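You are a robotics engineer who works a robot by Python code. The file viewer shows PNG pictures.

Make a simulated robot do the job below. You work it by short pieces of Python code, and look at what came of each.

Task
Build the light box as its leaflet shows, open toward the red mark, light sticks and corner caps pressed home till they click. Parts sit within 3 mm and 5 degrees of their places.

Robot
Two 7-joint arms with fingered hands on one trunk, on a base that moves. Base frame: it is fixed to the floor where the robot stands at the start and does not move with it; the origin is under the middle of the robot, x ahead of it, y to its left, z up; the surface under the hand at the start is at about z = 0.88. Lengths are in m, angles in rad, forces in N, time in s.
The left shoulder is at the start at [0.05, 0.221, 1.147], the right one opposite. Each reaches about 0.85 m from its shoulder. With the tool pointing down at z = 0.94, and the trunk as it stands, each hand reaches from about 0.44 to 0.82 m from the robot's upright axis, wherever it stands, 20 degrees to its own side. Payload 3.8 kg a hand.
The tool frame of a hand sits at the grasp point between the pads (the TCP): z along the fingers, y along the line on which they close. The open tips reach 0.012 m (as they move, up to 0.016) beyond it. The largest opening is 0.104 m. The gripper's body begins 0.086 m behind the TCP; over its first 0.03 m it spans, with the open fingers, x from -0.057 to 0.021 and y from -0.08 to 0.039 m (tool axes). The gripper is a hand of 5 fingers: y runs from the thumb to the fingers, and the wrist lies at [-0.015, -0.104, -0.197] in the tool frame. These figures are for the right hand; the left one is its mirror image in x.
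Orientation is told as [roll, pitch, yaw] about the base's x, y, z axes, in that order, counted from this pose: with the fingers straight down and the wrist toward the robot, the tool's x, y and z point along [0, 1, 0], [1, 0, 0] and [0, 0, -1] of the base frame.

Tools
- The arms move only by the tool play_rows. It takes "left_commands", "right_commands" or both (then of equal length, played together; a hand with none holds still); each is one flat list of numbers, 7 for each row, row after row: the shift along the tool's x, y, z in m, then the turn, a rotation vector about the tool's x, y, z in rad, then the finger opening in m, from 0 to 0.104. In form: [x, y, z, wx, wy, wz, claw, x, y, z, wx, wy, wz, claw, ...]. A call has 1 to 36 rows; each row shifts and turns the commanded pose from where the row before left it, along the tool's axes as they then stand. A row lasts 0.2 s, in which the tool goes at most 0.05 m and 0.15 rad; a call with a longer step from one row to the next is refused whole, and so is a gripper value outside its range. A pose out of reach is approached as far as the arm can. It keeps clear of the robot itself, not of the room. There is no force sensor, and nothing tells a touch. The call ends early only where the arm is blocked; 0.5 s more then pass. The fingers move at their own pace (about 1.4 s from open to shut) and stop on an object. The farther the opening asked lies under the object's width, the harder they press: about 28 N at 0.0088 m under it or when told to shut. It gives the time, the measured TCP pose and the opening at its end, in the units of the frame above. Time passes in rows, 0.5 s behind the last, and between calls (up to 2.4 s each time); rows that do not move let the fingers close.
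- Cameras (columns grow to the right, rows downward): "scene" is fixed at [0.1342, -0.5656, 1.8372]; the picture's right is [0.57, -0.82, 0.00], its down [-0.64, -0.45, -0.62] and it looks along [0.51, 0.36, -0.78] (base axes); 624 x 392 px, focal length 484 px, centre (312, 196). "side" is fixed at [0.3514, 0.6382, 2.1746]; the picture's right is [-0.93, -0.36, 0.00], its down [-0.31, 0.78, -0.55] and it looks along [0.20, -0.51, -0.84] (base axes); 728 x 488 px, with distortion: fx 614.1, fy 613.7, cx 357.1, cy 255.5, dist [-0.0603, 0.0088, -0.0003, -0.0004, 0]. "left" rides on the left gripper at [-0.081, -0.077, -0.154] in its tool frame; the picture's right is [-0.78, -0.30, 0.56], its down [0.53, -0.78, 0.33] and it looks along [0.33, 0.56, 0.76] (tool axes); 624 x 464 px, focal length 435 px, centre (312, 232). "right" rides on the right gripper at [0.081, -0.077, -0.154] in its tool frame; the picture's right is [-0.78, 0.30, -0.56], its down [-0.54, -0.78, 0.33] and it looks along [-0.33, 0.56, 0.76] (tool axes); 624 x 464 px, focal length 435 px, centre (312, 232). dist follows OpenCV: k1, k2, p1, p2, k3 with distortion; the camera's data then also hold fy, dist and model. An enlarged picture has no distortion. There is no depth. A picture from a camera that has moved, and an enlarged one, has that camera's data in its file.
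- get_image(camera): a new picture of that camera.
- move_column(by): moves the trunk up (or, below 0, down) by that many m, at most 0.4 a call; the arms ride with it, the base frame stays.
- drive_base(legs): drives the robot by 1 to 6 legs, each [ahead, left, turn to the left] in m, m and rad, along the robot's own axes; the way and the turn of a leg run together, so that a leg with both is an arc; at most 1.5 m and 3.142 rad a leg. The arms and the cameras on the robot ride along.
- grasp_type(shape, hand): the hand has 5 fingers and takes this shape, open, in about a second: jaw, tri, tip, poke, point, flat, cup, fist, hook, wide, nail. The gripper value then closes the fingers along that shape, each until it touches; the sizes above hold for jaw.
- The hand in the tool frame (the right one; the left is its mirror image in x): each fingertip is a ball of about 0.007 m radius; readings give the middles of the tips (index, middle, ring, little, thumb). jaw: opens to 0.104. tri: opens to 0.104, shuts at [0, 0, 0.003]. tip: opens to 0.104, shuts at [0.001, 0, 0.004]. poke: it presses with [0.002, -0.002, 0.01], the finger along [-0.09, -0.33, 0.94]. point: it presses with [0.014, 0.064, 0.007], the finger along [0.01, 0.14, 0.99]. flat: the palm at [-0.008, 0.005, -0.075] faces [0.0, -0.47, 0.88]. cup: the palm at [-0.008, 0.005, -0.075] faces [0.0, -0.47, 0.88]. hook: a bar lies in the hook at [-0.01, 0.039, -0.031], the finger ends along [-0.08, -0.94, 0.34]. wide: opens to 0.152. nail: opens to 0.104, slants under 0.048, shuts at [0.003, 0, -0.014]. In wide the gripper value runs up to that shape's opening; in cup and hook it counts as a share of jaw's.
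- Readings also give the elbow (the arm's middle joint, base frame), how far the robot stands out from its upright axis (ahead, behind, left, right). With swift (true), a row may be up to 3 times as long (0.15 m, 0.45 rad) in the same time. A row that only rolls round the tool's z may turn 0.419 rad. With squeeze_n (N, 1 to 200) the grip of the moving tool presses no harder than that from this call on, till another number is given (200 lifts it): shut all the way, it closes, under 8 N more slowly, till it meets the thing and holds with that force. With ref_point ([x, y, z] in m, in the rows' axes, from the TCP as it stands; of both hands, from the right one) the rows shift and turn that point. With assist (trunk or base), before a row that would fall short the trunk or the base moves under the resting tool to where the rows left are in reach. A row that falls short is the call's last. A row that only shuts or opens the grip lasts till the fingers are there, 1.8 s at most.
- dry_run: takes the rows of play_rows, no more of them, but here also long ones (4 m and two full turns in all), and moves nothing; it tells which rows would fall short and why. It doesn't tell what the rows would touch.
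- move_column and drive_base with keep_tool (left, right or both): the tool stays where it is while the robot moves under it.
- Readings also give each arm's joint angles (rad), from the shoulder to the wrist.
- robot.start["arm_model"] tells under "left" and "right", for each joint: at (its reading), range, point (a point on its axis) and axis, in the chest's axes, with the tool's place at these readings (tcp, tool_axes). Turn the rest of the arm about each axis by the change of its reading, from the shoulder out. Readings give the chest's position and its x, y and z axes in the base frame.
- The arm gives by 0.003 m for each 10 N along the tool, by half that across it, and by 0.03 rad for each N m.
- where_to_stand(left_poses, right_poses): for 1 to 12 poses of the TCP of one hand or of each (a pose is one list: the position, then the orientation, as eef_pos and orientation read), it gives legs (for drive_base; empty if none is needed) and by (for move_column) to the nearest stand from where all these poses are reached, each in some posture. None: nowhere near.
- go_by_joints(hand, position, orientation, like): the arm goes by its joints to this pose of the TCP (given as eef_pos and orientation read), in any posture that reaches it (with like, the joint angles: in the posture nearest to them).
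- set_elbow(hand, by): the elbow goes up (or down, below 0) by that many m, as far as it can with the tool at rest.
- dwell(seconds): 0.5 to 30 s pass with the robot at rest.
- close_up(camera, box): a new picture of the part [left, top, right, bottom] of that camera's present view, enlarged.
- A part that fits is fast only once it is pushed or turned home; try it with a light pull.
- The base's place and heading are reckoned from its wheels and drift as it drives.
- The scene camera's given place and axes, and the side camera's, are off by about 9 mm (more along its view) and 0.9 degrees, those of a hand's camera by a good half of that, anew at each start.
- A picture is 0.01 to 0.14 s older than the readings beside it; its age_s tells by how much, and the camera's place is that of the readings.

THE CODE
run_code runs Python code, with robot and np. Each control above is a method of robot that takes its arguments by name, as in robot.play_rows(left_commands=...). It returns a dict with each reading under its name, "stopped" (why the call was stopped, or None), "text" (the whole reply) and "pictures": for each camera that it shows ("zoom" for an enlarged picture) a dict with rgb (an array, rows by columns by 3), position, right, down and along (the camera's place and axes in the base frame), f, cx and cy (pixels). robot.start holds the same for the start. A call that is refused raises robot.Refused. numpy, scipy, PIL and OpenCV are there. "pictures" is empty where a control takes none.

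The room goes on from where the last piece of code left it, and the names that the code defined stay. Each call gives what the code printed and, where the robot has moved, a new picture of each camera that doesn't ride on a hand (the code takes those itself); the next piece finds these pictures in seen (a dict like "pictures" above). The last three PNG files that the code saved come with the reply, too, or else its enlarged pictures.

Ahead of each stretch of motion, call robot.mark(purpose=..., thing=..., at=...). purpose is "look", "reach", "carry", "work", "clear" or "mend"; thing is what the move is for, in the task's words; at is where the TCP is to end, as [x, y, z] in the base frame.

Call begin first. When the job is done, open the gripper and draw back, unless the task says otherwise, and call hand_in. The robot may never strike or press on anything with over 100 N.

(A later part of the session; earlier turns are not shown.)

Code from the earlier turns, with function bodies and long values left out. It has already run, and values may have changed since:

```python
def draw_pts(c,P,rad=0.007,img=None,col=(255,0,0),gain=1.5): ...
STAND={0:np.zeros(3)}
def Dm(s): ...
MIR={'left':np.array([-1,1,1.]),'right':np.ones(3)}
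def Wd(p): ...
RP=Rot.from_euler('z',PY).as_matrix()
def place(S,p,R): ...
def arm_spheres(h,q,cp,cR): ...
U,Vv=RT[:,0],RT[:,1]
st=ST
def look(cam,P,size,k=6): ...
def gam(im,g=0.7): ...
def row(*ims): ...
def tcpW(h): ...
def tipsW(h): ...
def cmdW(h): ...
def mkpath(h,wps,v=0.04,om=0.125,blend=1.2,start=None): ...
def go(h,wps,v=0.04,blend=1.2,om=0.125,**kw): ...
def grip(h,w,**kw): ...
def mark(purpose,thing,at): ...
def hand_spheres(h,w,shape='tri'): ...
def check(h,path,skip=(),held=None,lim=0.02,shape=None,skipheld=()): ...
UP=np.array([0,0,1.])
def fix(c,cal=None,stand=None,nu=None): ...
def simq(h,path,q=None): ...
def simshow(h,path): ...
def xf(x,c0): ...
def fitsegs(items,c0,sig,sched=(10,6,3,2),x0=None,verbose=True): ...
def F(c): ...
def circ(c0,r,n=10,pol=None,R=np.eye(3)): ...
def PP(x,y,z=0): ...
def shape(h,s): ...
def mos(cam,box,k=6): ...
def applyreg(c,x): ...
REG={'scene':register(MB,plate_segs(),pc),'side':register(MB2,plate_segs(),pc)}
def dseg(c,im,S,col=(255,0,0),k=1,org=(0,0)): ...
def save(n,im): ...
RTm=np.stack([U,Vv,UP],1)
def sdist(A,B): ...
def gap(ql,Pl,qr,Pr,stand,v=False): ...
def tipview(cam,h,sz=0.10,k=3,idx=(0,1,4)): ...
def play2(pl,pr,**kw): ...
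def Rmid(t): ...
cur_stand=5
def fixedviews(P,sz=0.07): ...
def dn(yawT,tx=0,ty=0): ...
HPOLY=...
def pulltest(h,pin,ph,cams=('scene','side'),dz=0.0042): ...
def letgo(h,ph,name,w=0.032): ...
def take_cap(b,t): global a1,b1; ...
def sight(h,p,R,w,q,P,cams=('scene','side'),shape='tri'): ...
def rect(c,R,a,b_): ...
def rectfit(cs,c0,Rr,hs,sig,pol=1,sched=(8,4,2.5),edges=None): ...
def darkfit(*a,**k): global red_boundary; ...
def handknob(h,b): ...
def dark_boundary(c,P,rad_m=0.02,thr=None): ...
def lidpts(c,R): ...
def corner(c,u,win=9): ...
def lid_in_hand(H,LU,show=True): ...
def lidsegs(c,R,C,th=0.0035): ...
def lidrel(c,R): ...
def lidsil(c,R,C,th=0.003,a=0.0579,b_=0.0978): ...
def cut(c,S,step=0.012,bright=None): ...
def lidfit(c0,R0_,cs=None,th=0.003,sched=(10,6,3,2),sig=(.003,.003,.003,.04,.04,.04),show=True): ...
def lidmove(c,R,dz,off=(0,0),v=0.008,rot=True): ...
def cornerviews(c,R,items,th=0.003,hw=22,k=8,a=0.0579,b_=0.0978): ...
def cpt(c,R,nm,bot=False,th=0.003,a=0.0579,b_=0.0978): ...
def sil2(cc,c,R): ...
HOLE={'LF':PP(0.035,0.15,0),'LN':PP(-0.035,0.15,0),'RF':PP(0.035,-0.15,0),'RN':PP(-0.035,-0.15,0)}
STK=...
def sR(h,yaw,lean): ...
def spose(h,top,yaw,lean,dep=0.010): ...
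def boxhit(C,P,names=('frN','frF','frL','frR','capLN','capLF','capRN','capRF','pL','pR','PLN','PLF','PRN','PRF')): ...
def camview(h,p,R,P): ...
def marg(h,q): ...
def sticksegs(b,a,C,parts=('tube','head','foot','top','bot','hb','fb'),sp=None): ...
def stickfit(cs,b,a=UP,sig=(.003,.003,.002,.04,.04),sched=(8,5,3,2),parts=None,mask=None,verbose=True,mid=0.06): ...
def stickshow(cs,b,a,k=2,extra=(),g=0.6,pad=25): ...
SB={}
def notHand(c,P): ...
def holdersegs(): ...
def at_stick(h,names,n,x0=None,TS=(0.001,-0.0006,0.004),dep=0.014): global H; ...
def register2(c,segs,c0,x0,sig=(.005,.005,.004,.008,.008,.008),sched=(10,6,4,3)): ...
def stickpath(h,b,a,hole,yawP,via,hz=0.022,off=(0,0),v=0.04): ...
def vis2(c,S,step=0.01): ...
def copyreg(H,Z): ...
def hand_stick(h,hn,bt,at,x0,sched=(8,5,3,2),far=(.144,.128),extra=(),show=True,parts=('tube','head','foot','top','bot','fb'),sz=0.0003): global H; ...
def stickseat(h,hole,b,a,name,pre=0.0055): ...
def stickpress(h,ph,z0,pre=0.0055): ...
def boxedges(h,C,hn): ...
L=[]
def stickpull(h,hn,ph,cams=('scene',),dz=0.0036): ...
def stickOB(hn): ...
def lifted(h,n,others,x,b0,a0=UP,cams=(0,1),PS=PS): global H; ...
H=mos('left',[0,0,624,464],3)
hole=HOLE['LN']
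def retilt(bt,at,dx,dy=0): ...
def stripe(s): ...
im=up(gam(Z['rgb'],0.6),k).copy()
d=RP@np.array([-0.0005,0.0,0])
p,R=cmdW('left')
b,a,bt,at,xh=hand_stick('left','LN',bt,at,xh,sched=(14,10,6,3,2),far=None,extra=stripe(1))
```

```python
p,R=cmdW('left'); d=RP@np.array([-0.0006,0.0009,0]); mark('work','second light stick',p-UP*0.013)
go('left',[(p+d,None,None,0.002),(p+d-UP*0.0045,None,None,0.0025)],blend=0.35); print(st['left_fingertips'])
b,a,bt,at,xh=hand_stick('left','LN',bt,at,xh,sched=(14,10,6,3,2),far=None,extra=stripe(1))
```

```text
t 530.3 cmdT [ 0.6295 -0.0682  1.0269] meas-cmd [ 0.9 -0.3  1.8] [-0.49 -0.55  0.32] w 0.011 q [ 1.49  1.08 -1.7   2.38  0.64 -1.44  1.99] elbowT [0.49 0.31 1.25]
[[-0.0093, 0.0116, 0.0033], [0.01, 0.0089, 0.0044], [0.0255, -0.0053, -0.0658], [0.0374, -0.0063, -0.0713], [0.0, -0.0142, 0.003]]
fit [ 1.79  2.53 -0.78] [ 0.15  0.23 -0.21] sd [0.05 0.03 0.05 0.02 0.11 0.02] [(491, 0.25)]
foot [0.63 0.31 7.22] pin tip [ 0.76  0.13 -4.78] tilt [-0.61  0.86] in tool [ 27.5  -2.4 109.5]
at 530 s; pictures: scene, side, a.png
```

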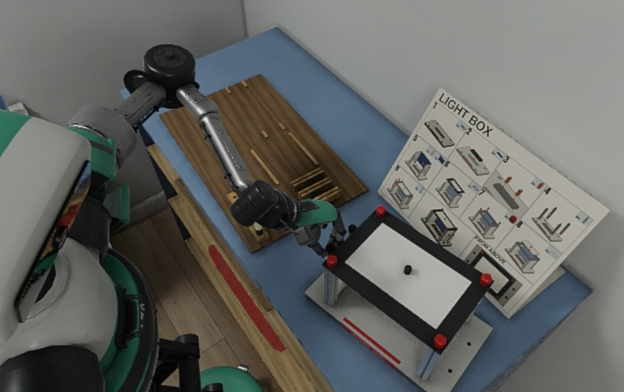

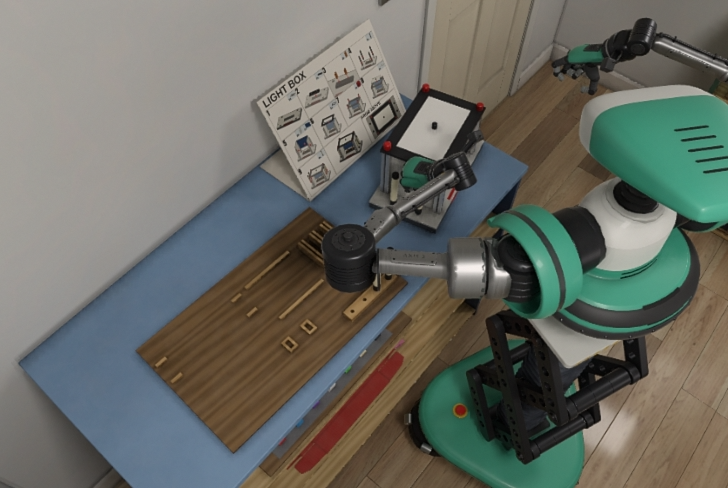

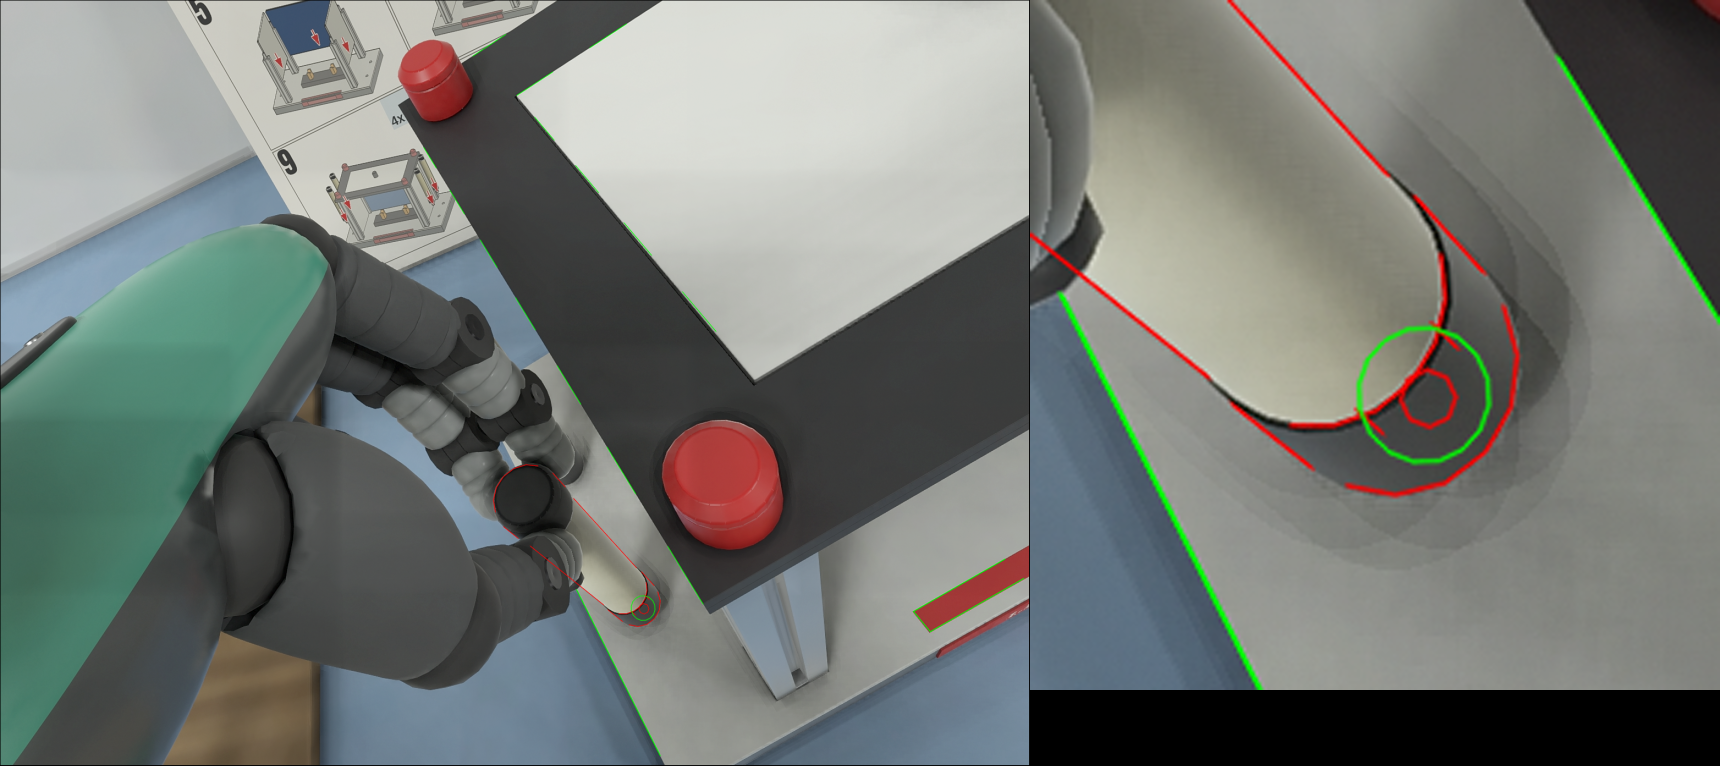

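```python
p,R=cmdW('left'); ph=p-UP*0.0083+RP@np.array([0.0006,-0.0015,0]); z0=1.5
stickpress('left',ph,z0,0.0055); print(st['left_fingertips'])
b,a,bt,at,xh=hand_stick('left','LN',bt,at,xh,sched=(14,10,6,3,2),far=None,extra=stripe(1),sz=0.001)
c=look('scene',b+UP*0.09,0.1); applyreg(c,REG['scene']); save('b.png',stickshow([c],hole,UP,k=3))
```

```text
t 531.8 cmdT [ 0.6305 -0.0695  1.0131] meas-cmd [ 0.6 -0.9  4.7] [-0.58 -0.75  0.23] w 0.0109 q [ 1.47  1.06 -1.71  2.36  0.6  -1.43  2.  ] elbowT [0.49 0.31 1.25]
load mm 3.2
[[-0.0093, 0.0116, 0.0033], [0.0093, 0.0096, 0.004], [0.0255, -0.0053, -0.0658], [0.0374, -0.0063, -0.0713], [-0.0002, -0.0125, 0.0023]]
fit [ 2.02  2.43 -0.01] [ 0.23  0.19 -0.24] sd [0.06 0.03 0.07 0.01 0.11 0.02] [(453, 0.27)]
foot [ 1.09  0.22 -4.09] pin tip [  1.04   0.27 -16.09] tilt [ 0.26 -0.22] in tool [ 29.8  -3.3 109.8]
at 532 s; pictures: scene, side, a.png, b.png
```

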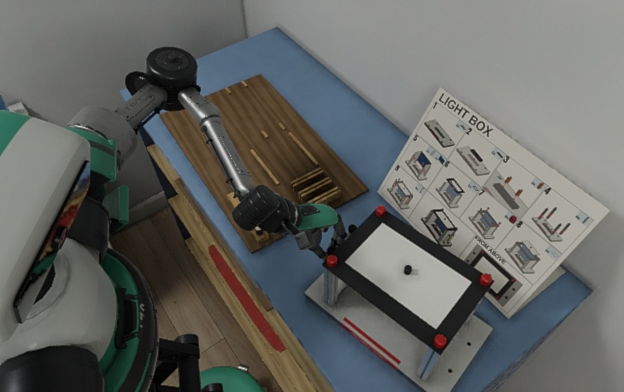

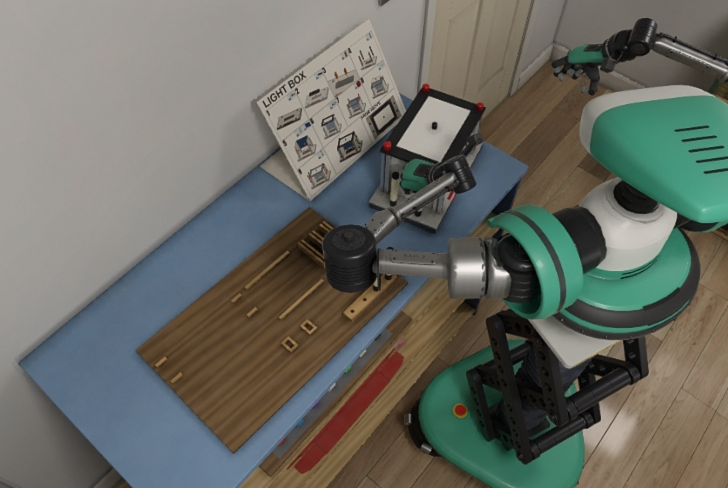

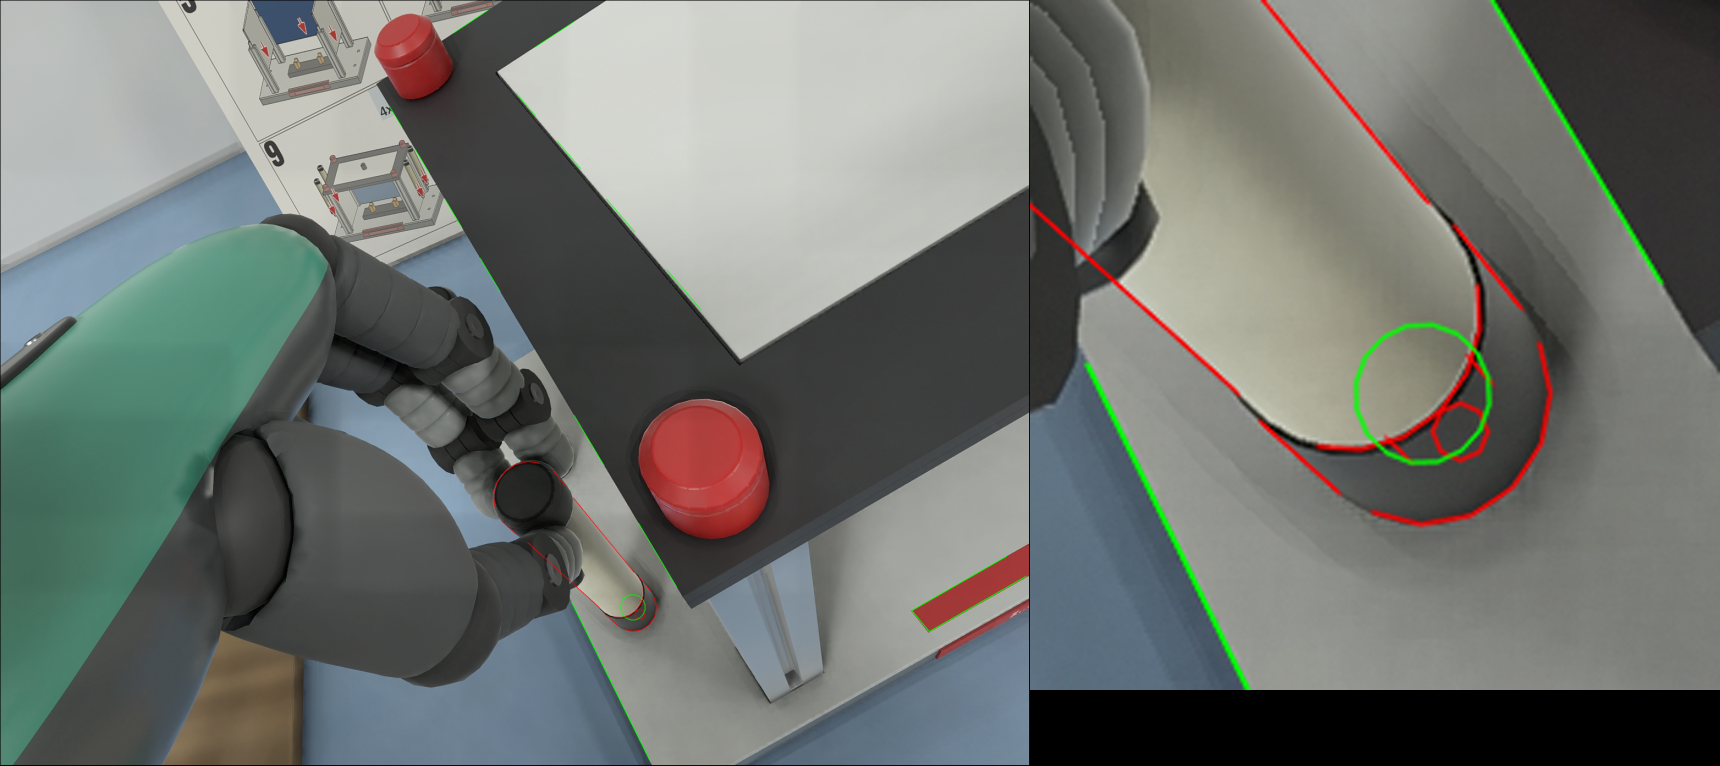

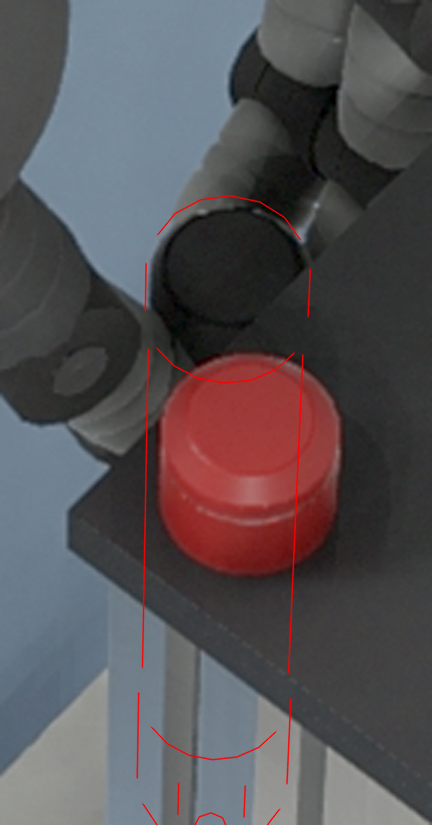

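```python
ph=ph-UP*0.0018
go('left',[(ph-UP*0.0052,None,None,0.003)],blend=0.4)
stickpull('left','LN',ph,cams=('scene','side'))
c=look('scene',hole+UP*0.09,0.1); applyreg(c,REG['scene']); save('a.png',stickshow([c],hole,UP,k=3))
```

```text
t 532.6 cmdT [ 0.6305 -0.0695  1.0116] meas-cmd [ 1.  -1.2  5.9] [-0.7  -0.85  0.2 ] w 0.011 q [ 1.46  1.06 -1.71  2.36  0.6  -1.42  2.  ] elbowT [0.49 0.31 1.25]
t 533.8 cmdT [ 0.6305 -0.0695  1.0204] meas-cmd [ 2.  -1.2 -1. ] [-0.29 -0.41  0.32] w 0.0094 q [ 1.47  1.07 -1.7   2.36  0.62 -1.43  1.99] elbowT [0.49 0.31 1.25]
at 534 s; pictures: scene, side, b.png, a.png
```

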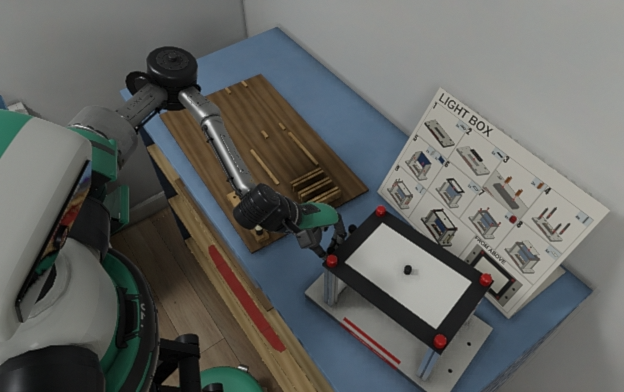

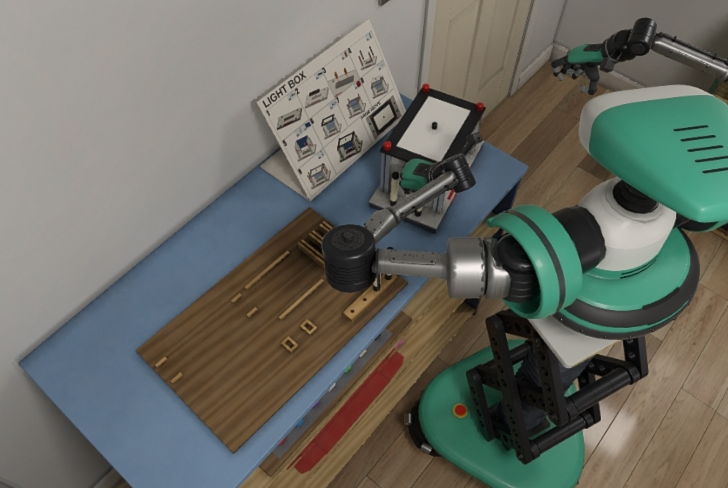

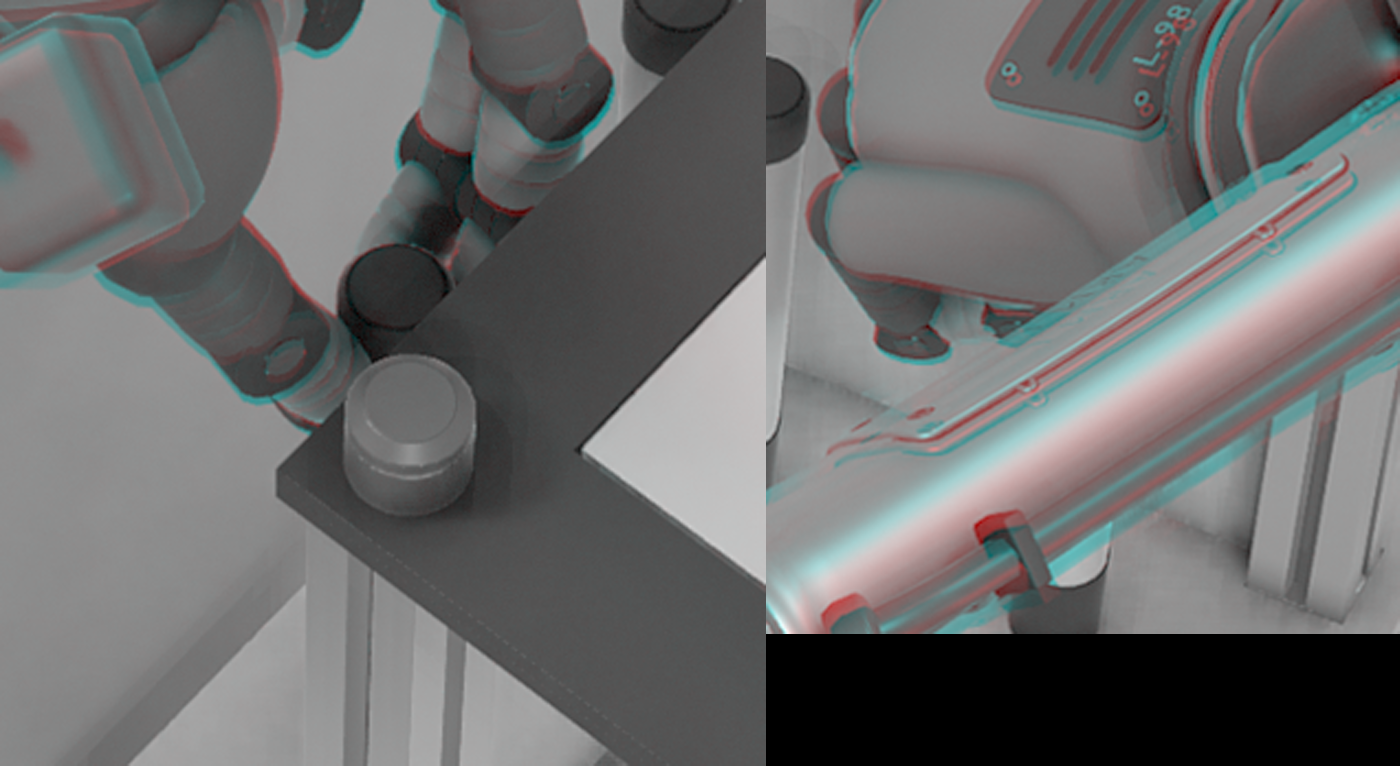

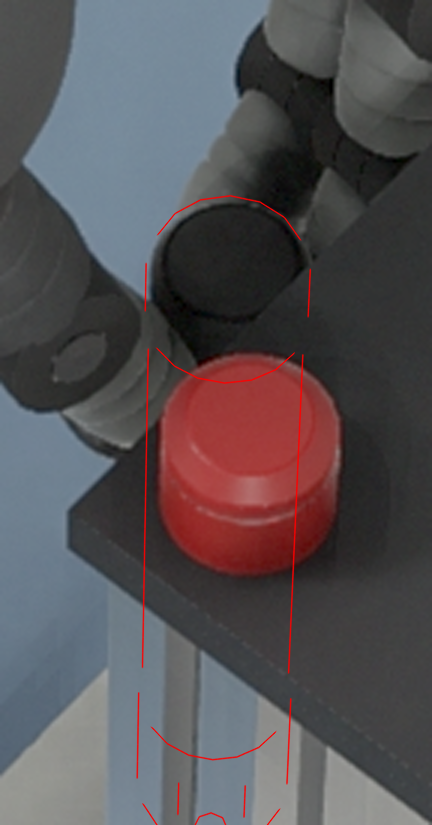

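```python
stickOB('LN')
R_=cmdW('left')[1]; p0=ph-UP*0.0003; out=RP[:,1]
pl=mkpath('left',[(p0+UP*0.028+out*0.006,None,None,0.012),(p0+UP*0.07+out*0.05+U*0.02,None,None,0.03),(Wd([0.68,0.2,1.13]),dn(0),None),(Wd([0.64,0.48,1.13]),dn(10),None)],v=0.045,start=(p0,R_,0.032))
check('left',[(p0,R_,0.032)]+pl); simshow('left',pl)
g,Rg=spose('right',STK['s4'],25,20,0.014)
pr=mkpath('right',[(Wd([0.54,-0.36,1.16]),dn(5),None),(Wd([0.56,-0.1,1.15]),sR('right',18,12),0.04),(g+UP*0.065-Vv*0.01,Rg,0.032),(g+UP*0.032,Rg,None,0.015)],v=0.04,start=(*cmdW('right'),0.104))
check('right',pr,shape='tri',lim=0.03); simshow('right',pr); print(len(pl),len(pr))
```

```text
20 rows; near: {'stLN': (5.6, 0), 'frL': (12.8, 0), 'pL': (19.2, 0)}
sim: err 0.0 arm near {} end q [ 1.75  2.23 -1.48  1.8   1.47 -1.15  0.1 ] margins [1.22 0.34 0.86 0.05 1.39 0.56 1.02] elbow end [0.218 0.421 1.257]
20 rows; near: {'s4': (15.0, 19), 's3': (22.0, 19)}
sim: err 0.0 arm near {} end q [ 1.48 -0.13 -1.62  1.6   1.03 -0.93  1.21] margins [1.27 0.27 0.95 0.31 1.41 0.79 1.79] elbow end [ 0.413 -0.316  1.24 ]
19 20
at 534 s; pictures: none, as the robot has not moved
```

```python
pl2=pl+[pl[-1]]*(len(pr)-len(pl)); ol=simq('left',pl2); orr=simq('right',pr)
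gp=min(gap(a[0],l[:2],b_[0],r[:2],STAND[cur_stand]) for a,l,b_,r in zip(ol,pl2,orr,pr)); print('gap mm',gp); assert gp>60
go('left',[(p0,None,None,0.003)],blend=0.4); mark('clear','second light stick',pl[-1][0]); grip('left',0.032)
mark('reach','third light stick',g); shape('right','tri')
play2(pl,pr)
H=mos('right',[0,0,624,464],2); print('right' in HPOLY)
save('b.png',dseg(H,gam(H['rgb'],0.7).copy(),sum([sticksegs(*SB[n],F(H)['position']) for n in('s3','s4')],[])+holdersegs()))
c=look('side',PP(0,0.15,0.06),0.2); applyreg(c,REG['side']); L=[]
for n in('LF','LN'):
    b_,a_=stickfit([c],HOLE[n],UP,sig=(.0001,.0001,.003,.02,.02),sched=(4,3,2),verbose=False); print(n,RP.T@(b_-HOLE[n])*1000,np.degrees(RP.T@a_)[:2]); L.append(stickshow([c],b_,a_,k=2.5))
c_,im=tipview('side','right',0.10,3); save('a.png',row(*L,im))
```

```text
Traceback (most recent call last):
  File "code359", line 2, in <module>
    gp=min(gap(a[0],l[:2],b_[0],r[:2],STAND[cur_stand]) for a,l,b_,r in zip(ol,pl2,orr,pr)); print('gap mm',gp); assert gp>60
  File "code359", line 2, in <genexpr>
    gp=min(gap(a[0],l[:2],b_[0],r[:2],STAND[cur_stand]) for a,l,b_,r in zip(ol,pl2,orr,pr)); print('gap mm',gp); assert gp>60
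           ~~~^^^^^^^^^^^^^^^^^^^^^^^^^^^^^^^^^^^^^^^^^
  File "code218", line 4, in gap
    A,na=body('left',ql,*Pl,stand); B,nb=body('right',qr,*Pr,stand); d,i,j=sdist(A,B)
         ~~~~^^^^^^^^^^^^^^^^^^^^^
TypeError: body() missing 1 required positional argument: 'stand'
at 534 s; pictures: none, as the robot has not moved
```

```python
def allS(h,q,P):
    Rd,t=Dm(STAND[cur_stand]); cp,cR_=np.array(st['chest position']),np.array(st['chest axes']).T
    return np.vstack([place(hand_spheres(h,0.04,'tri'),P[0],P[1]),arm_spheres(h,q,Rd@cp+t,Rd@cR_)[0]])
gp=min(sdist(allS('left',a[0],l),allS('right',b_[0],r))[0] for a,l,b_,r in zip(ol,pl2,orr,pr)); print('gap',gp); assert gp>0.06
go('left',[(p0,None,None,0.003)],blend=0.4); mark('clear','second light stick',pl[-1][0]); grip('left',0.032)
mark('reach','third light stick',g); shape('right','tri')
play2(pl,pr)
H=mos('right',[0,0,624,464],2); print('right' in HPOLY)
save('b.png',dseg(H,gam(H['rgb'],0.7).copy(),sum([sticksegs(*SB[n],F(H)['position']) for n in('s3','s4')],[])+holdersegs()))
c=look('side',PP(0,0.15,0.06),0.2); applyreg(c,REG['side']); L=[]
for n in('LF','LN'):
    b_,a_=stickfit([c],HOLE[n],UP,sig=(.0001,.0001,.003,.02,.02),sched=(4,3,2),verbose=False); print(n,RP.T@(b_-HOLE[n])*1000,np.degrees(RP.T@a_)[:2]); L.append(stickshow([c],b_,a_,k=2.5))
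c_,im=tipview('side','right',0.10,3); save('a.png',row(*L,im))
```

```text
gap 0.1588303765332905
t 534.6 cmdT [ 0.6305 -0.0695  1.0165] meas-cmd [ 2.1 -0.4  2.6] [-0.66 -0.64  0.27] w 0.0095 q [ 1.46  1.07 -1.7   2.37  0.6  -1.43  2.  ] elbowT [0.49 0.31 1.25]
t 536.3 cmdT [ 0.6305 -0.0695  1.0165] meas-cmd [0.8 0.4 1. ] [-0.44 -0.47  0.29] w 0.0317 q [ 1.46  1.07 -1.7   2.37  0.6  -1.43  2.  ] elbowT [0.49 0.31 1.25]
0.0969 [[0.008, 0.0582, 0.0032], [-0.0092, 0.0561, 0.0039], [-0.0248, -0.0072, -0.0557], [-0.0361, -0.0087, -0.062], [0.0013, -0.0576, 0.0013]]
t 542.5 cmdT [0.64 0.48 1.13] meas-cmd [-1.9  0.8 -1.3] [-0.44 -0.24  0.2 ] w 0.0318 q [ 1.75  2.24 -1.49  1.81  1.47 -1.14  0.1 ] elbowT [0.19 0.41 1.26]
t 542.5 cmdT [0.5646 0.118  1.0468] meas-cmd [2.6 0.6 1.2] [ 0.09  0.05 -0.09] w 0.0328 q [ 1.46 -0.13 -1.61  1.59  1.02 -0.94  1.2 ] elbowT [ 0.41 -0.31  1.24]
True
LF [ 0.8568  1.0492 -0.0752] [-0.9411 -1.054 ]
LN [ 0.3929 -0.6289 -1.1832] [-0.4283  0.5846]
at 543 s; pictures: scene, side, b.png, a.png
```

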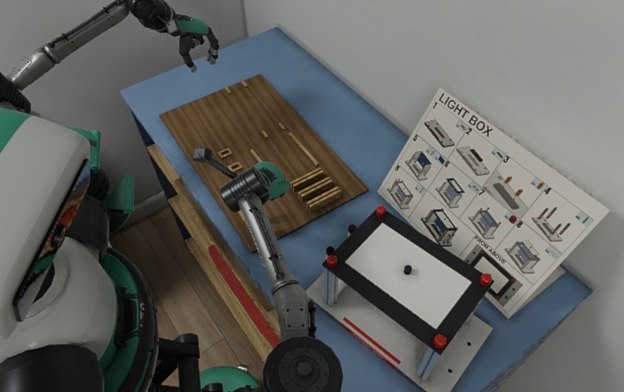

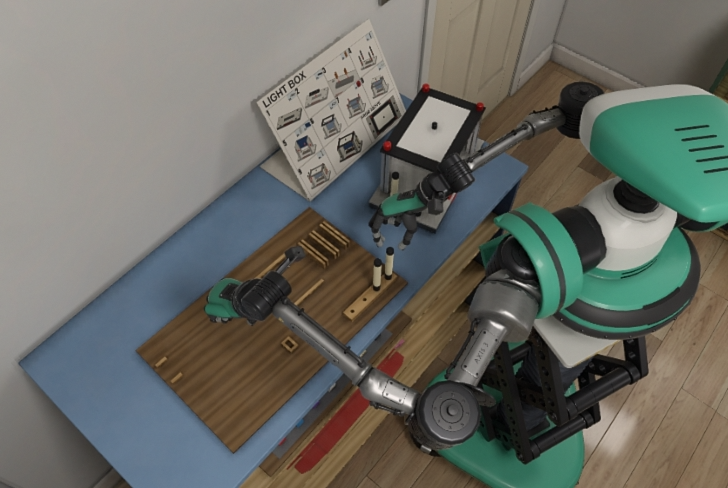

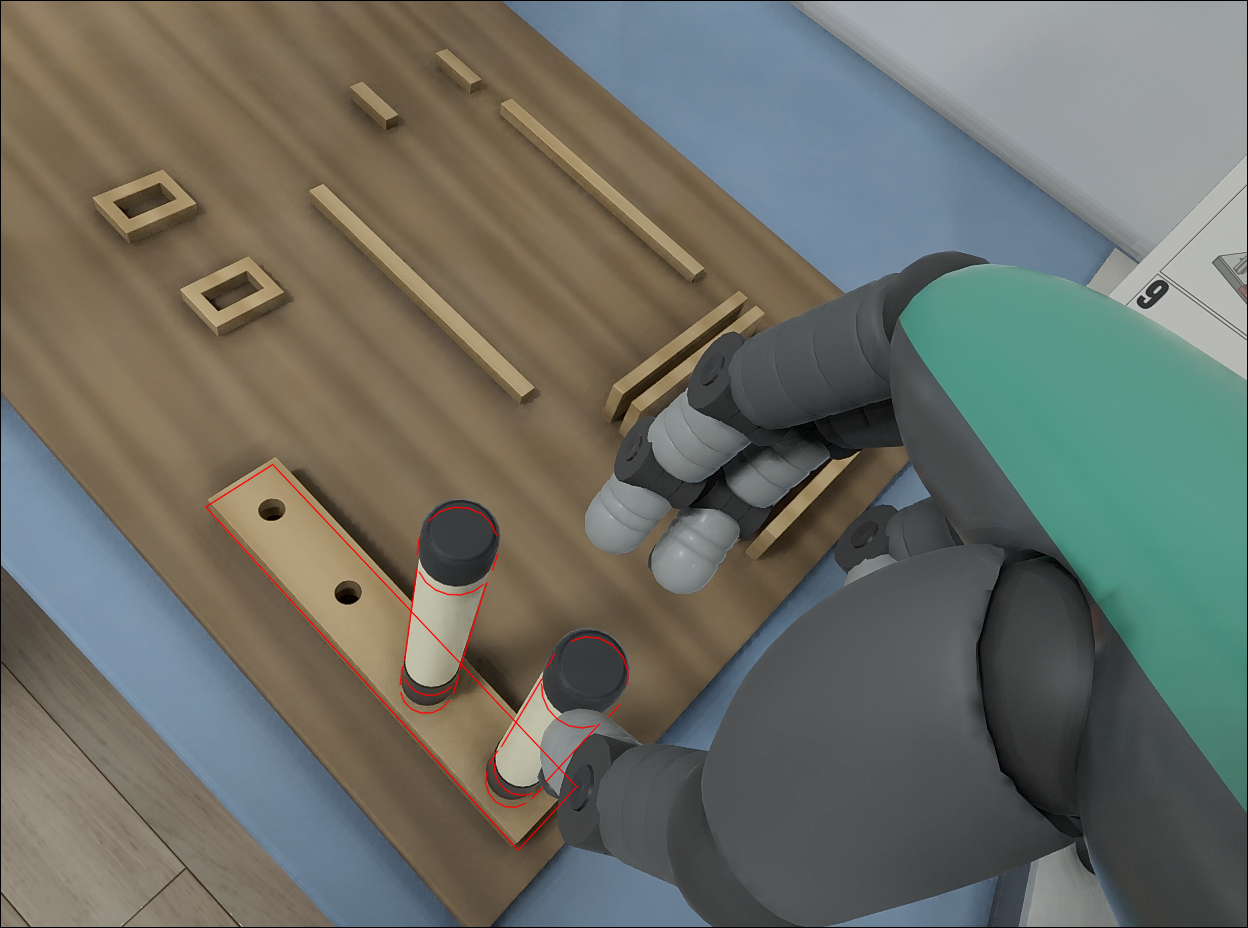

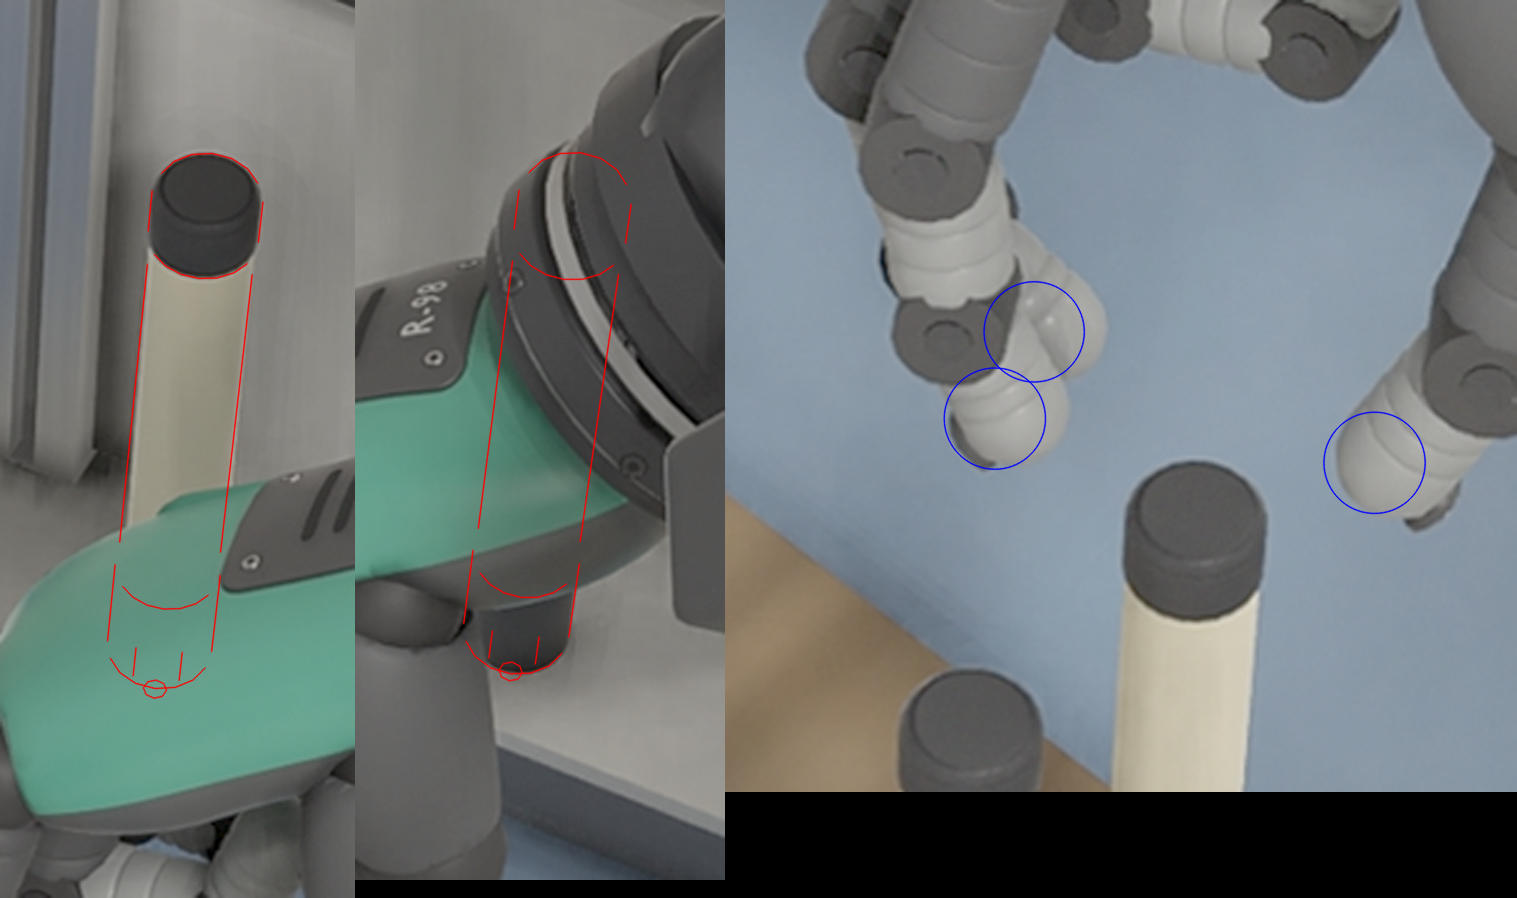

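```python
L=[]
for h in('left','right'):
    P=tipsW(h)[[0,1,4]]; c=look(h,P.mean(0),0.085,4); L.append(draw_pts(c,P,0.007,gam(c['rgb'],0.6).copy()))
    print(st[h+'_fingertips'])
save('b.png',row(*L))
def at_stick(h,names,n,x0=None,TS=(0.001,-0.0006,0.004),dep=0.014):
    global H
    H=mos(h,[0,0,624,464],2); C=fix(H)['position']; S=[]
    for k in names: S+=sticksegs(*SB[k],C,parts=('tube','head','top','bot','hb','fb') if k!=n else ('head','top','bot','fb','tube'))
    S+=emptyholes([k for k in('s1','s2','s4') if k not in names and not(k=='s4')])*2
    c0=STK[n]; x=fitsegs([(H,S)],c0,(.005,.005,.003,.006,.006,.006),sched=(16,10,5,3) if x0 is None else (7,4,3),x0=x0); tf=xf(x,c0)
    save('a.png',dseg(H,gam(H['rgb'],0.7).copy(),[(tf(s[0]),tf(s[1])) for s in S]))
    p,R=tcpW(h); t=R.T@(tf(STK[n]-UP*dep)-p); d=R@(t-np.array(TS)*MIR['left' if h=='right' else 'right']); print('grip point in tool frame',(t*1000).round(1),'to do',(RTm.T@d*1000).round(1)); return d,x
def emptyholes(ns): return [(s[0],s[1],(SB[k][0],-1)) for k in ns for s in circ(SB[k][0],0.0045,8)]
d,x=at_stick('right',['s3','s4'],'s4')
```

```text
[[-0.0089, 0.0233, 0.0038], [0.008, 0.0237, 0.0045], [0.0254, -0.0076, -0.0552], [0.036, -0.0084, -0.062], [0.0004, -0.0235, 0.0033]]
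[[0.0088, 0.0228, 0.004], [-0.0093, 0.0228, 0.003], [-0.0255, -0.007, -0.055], [-0.0358, -0.0078, -0.0611], [-0.0004, -0.023, 0.0027]]
fit [1.58 0.62 0.13] [ 0.14 -0.31 -0.26] sd [0.2  0.08 0.42 0.07 0.07 0.1 ] [(208, 0.49)]
grip point in tool frame [-10.6   0.4  34.4] to do [  0.3   1.7 -31.9]
at 543 s; pictures: b.png, a.png
```

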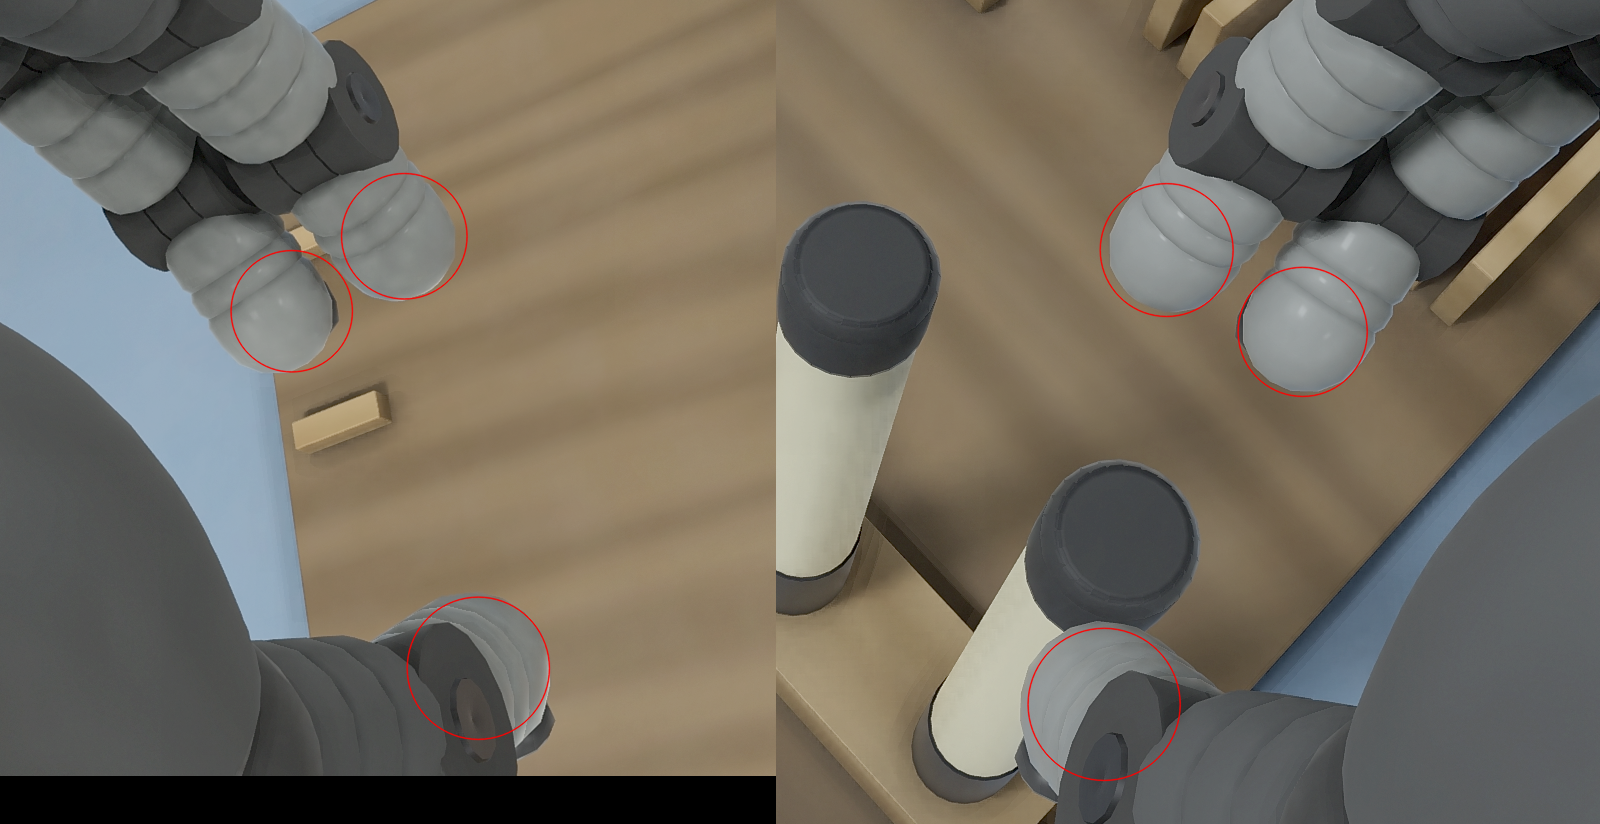

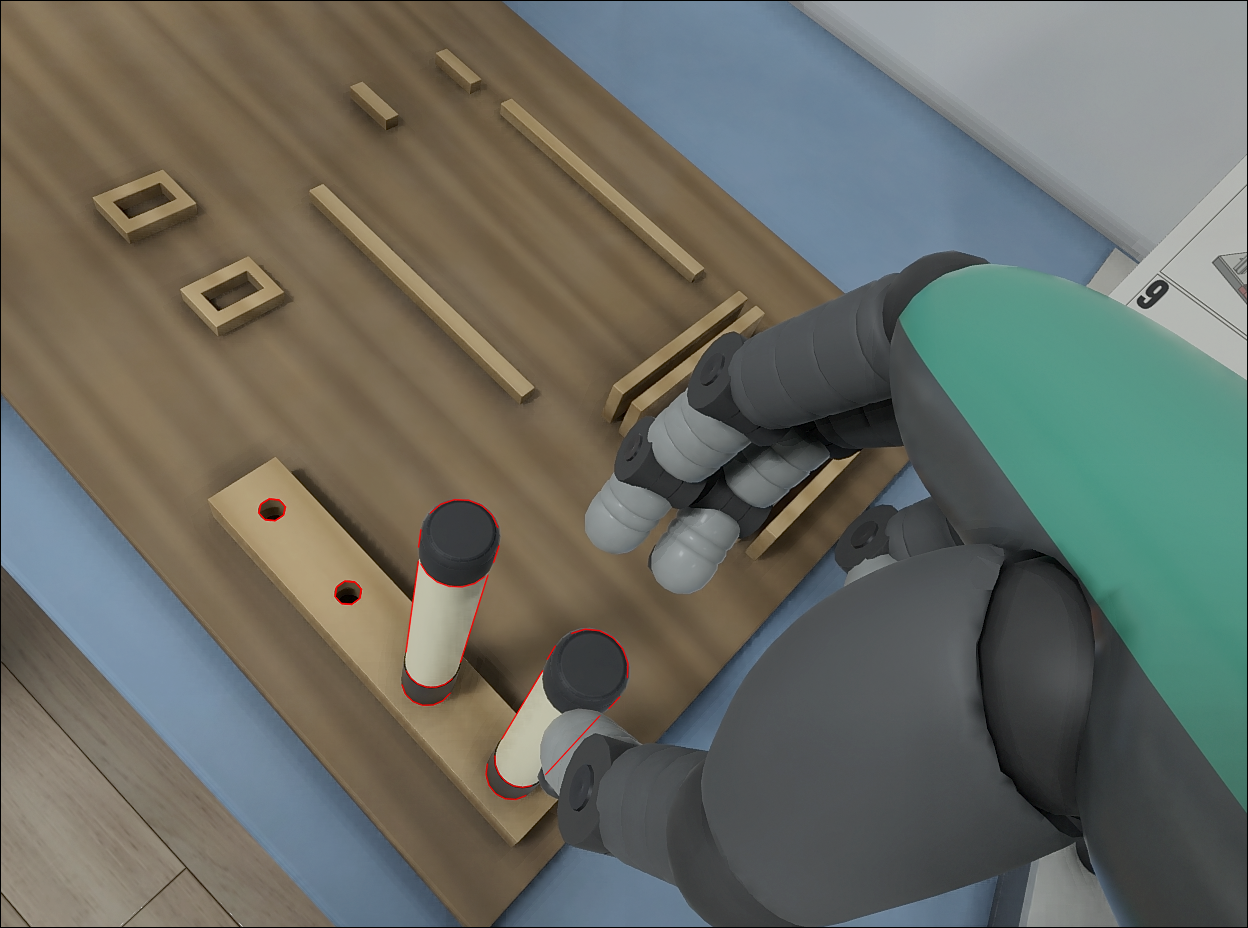

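```python
p,R=cmdW('right'); g=p+d
go('right',[(g+UP*0.016,None,None,0.008),(g,None,None,0.006)],blend=0.6)
d,x=at_stick('right',['s3','s4'],'s4',x0=x)
if np.linalg.norm(d)<0.0018:
    grip('right',0.006,squeeze_n=200); print(st['right_fingertips'])
    H=mos('right',[0,0,624,464],2); save('b.png',gam(H['rgb'],0.7))
    cs=fixedviews(SB['s4'][0]+UP*0.065,0.19); save('a.png',stickshow(cs,*SB['s4'],k=2.5))
```

```text
t 544.0 cmdT [0.5649 0.1196 1.0149] meas-cmd [2.6 1.3 0.3] [ 0.06 -0.01 -0.06] w 0.0328 q [ 1.38 -0.14 -1.63  1.56  0.94 -0.92  1.19] elbowT [ 0.41 -0.31  1.21]
fit [ 1.63  1.02 -1.48] [ 0.13 -0.32 -0.29] sd [0.15 0.06 0.25 0.06 0.06 0.09] [(254, 0.41)]
grip point in tool frame [-1.3 -0.5  5.3] to do [-0.   0.2 -1.4]
t 545.1 cmdT [0.5649 0.1196 1.0149] meas-cmd [2.7 1.3 0.4] [ 0.05 -0.03 -0.06] w 0.0116 q [ 1.38 -0.14 -1.63  1.56  0.94 -0.92  1.19] elbowT [ 0.41 -0.31  1.21]
[[0.0092, 0.0112, 0.0029], [-0.0086, 0.0125, 0.0031], [-0.0251, -0.0064, -0.0603], [-0.0358, -0.0073, -0.0663], [0.0003, -0.0114, 0.0021]]
at 545 s; pictures: scene, side, b.png, a.png
```

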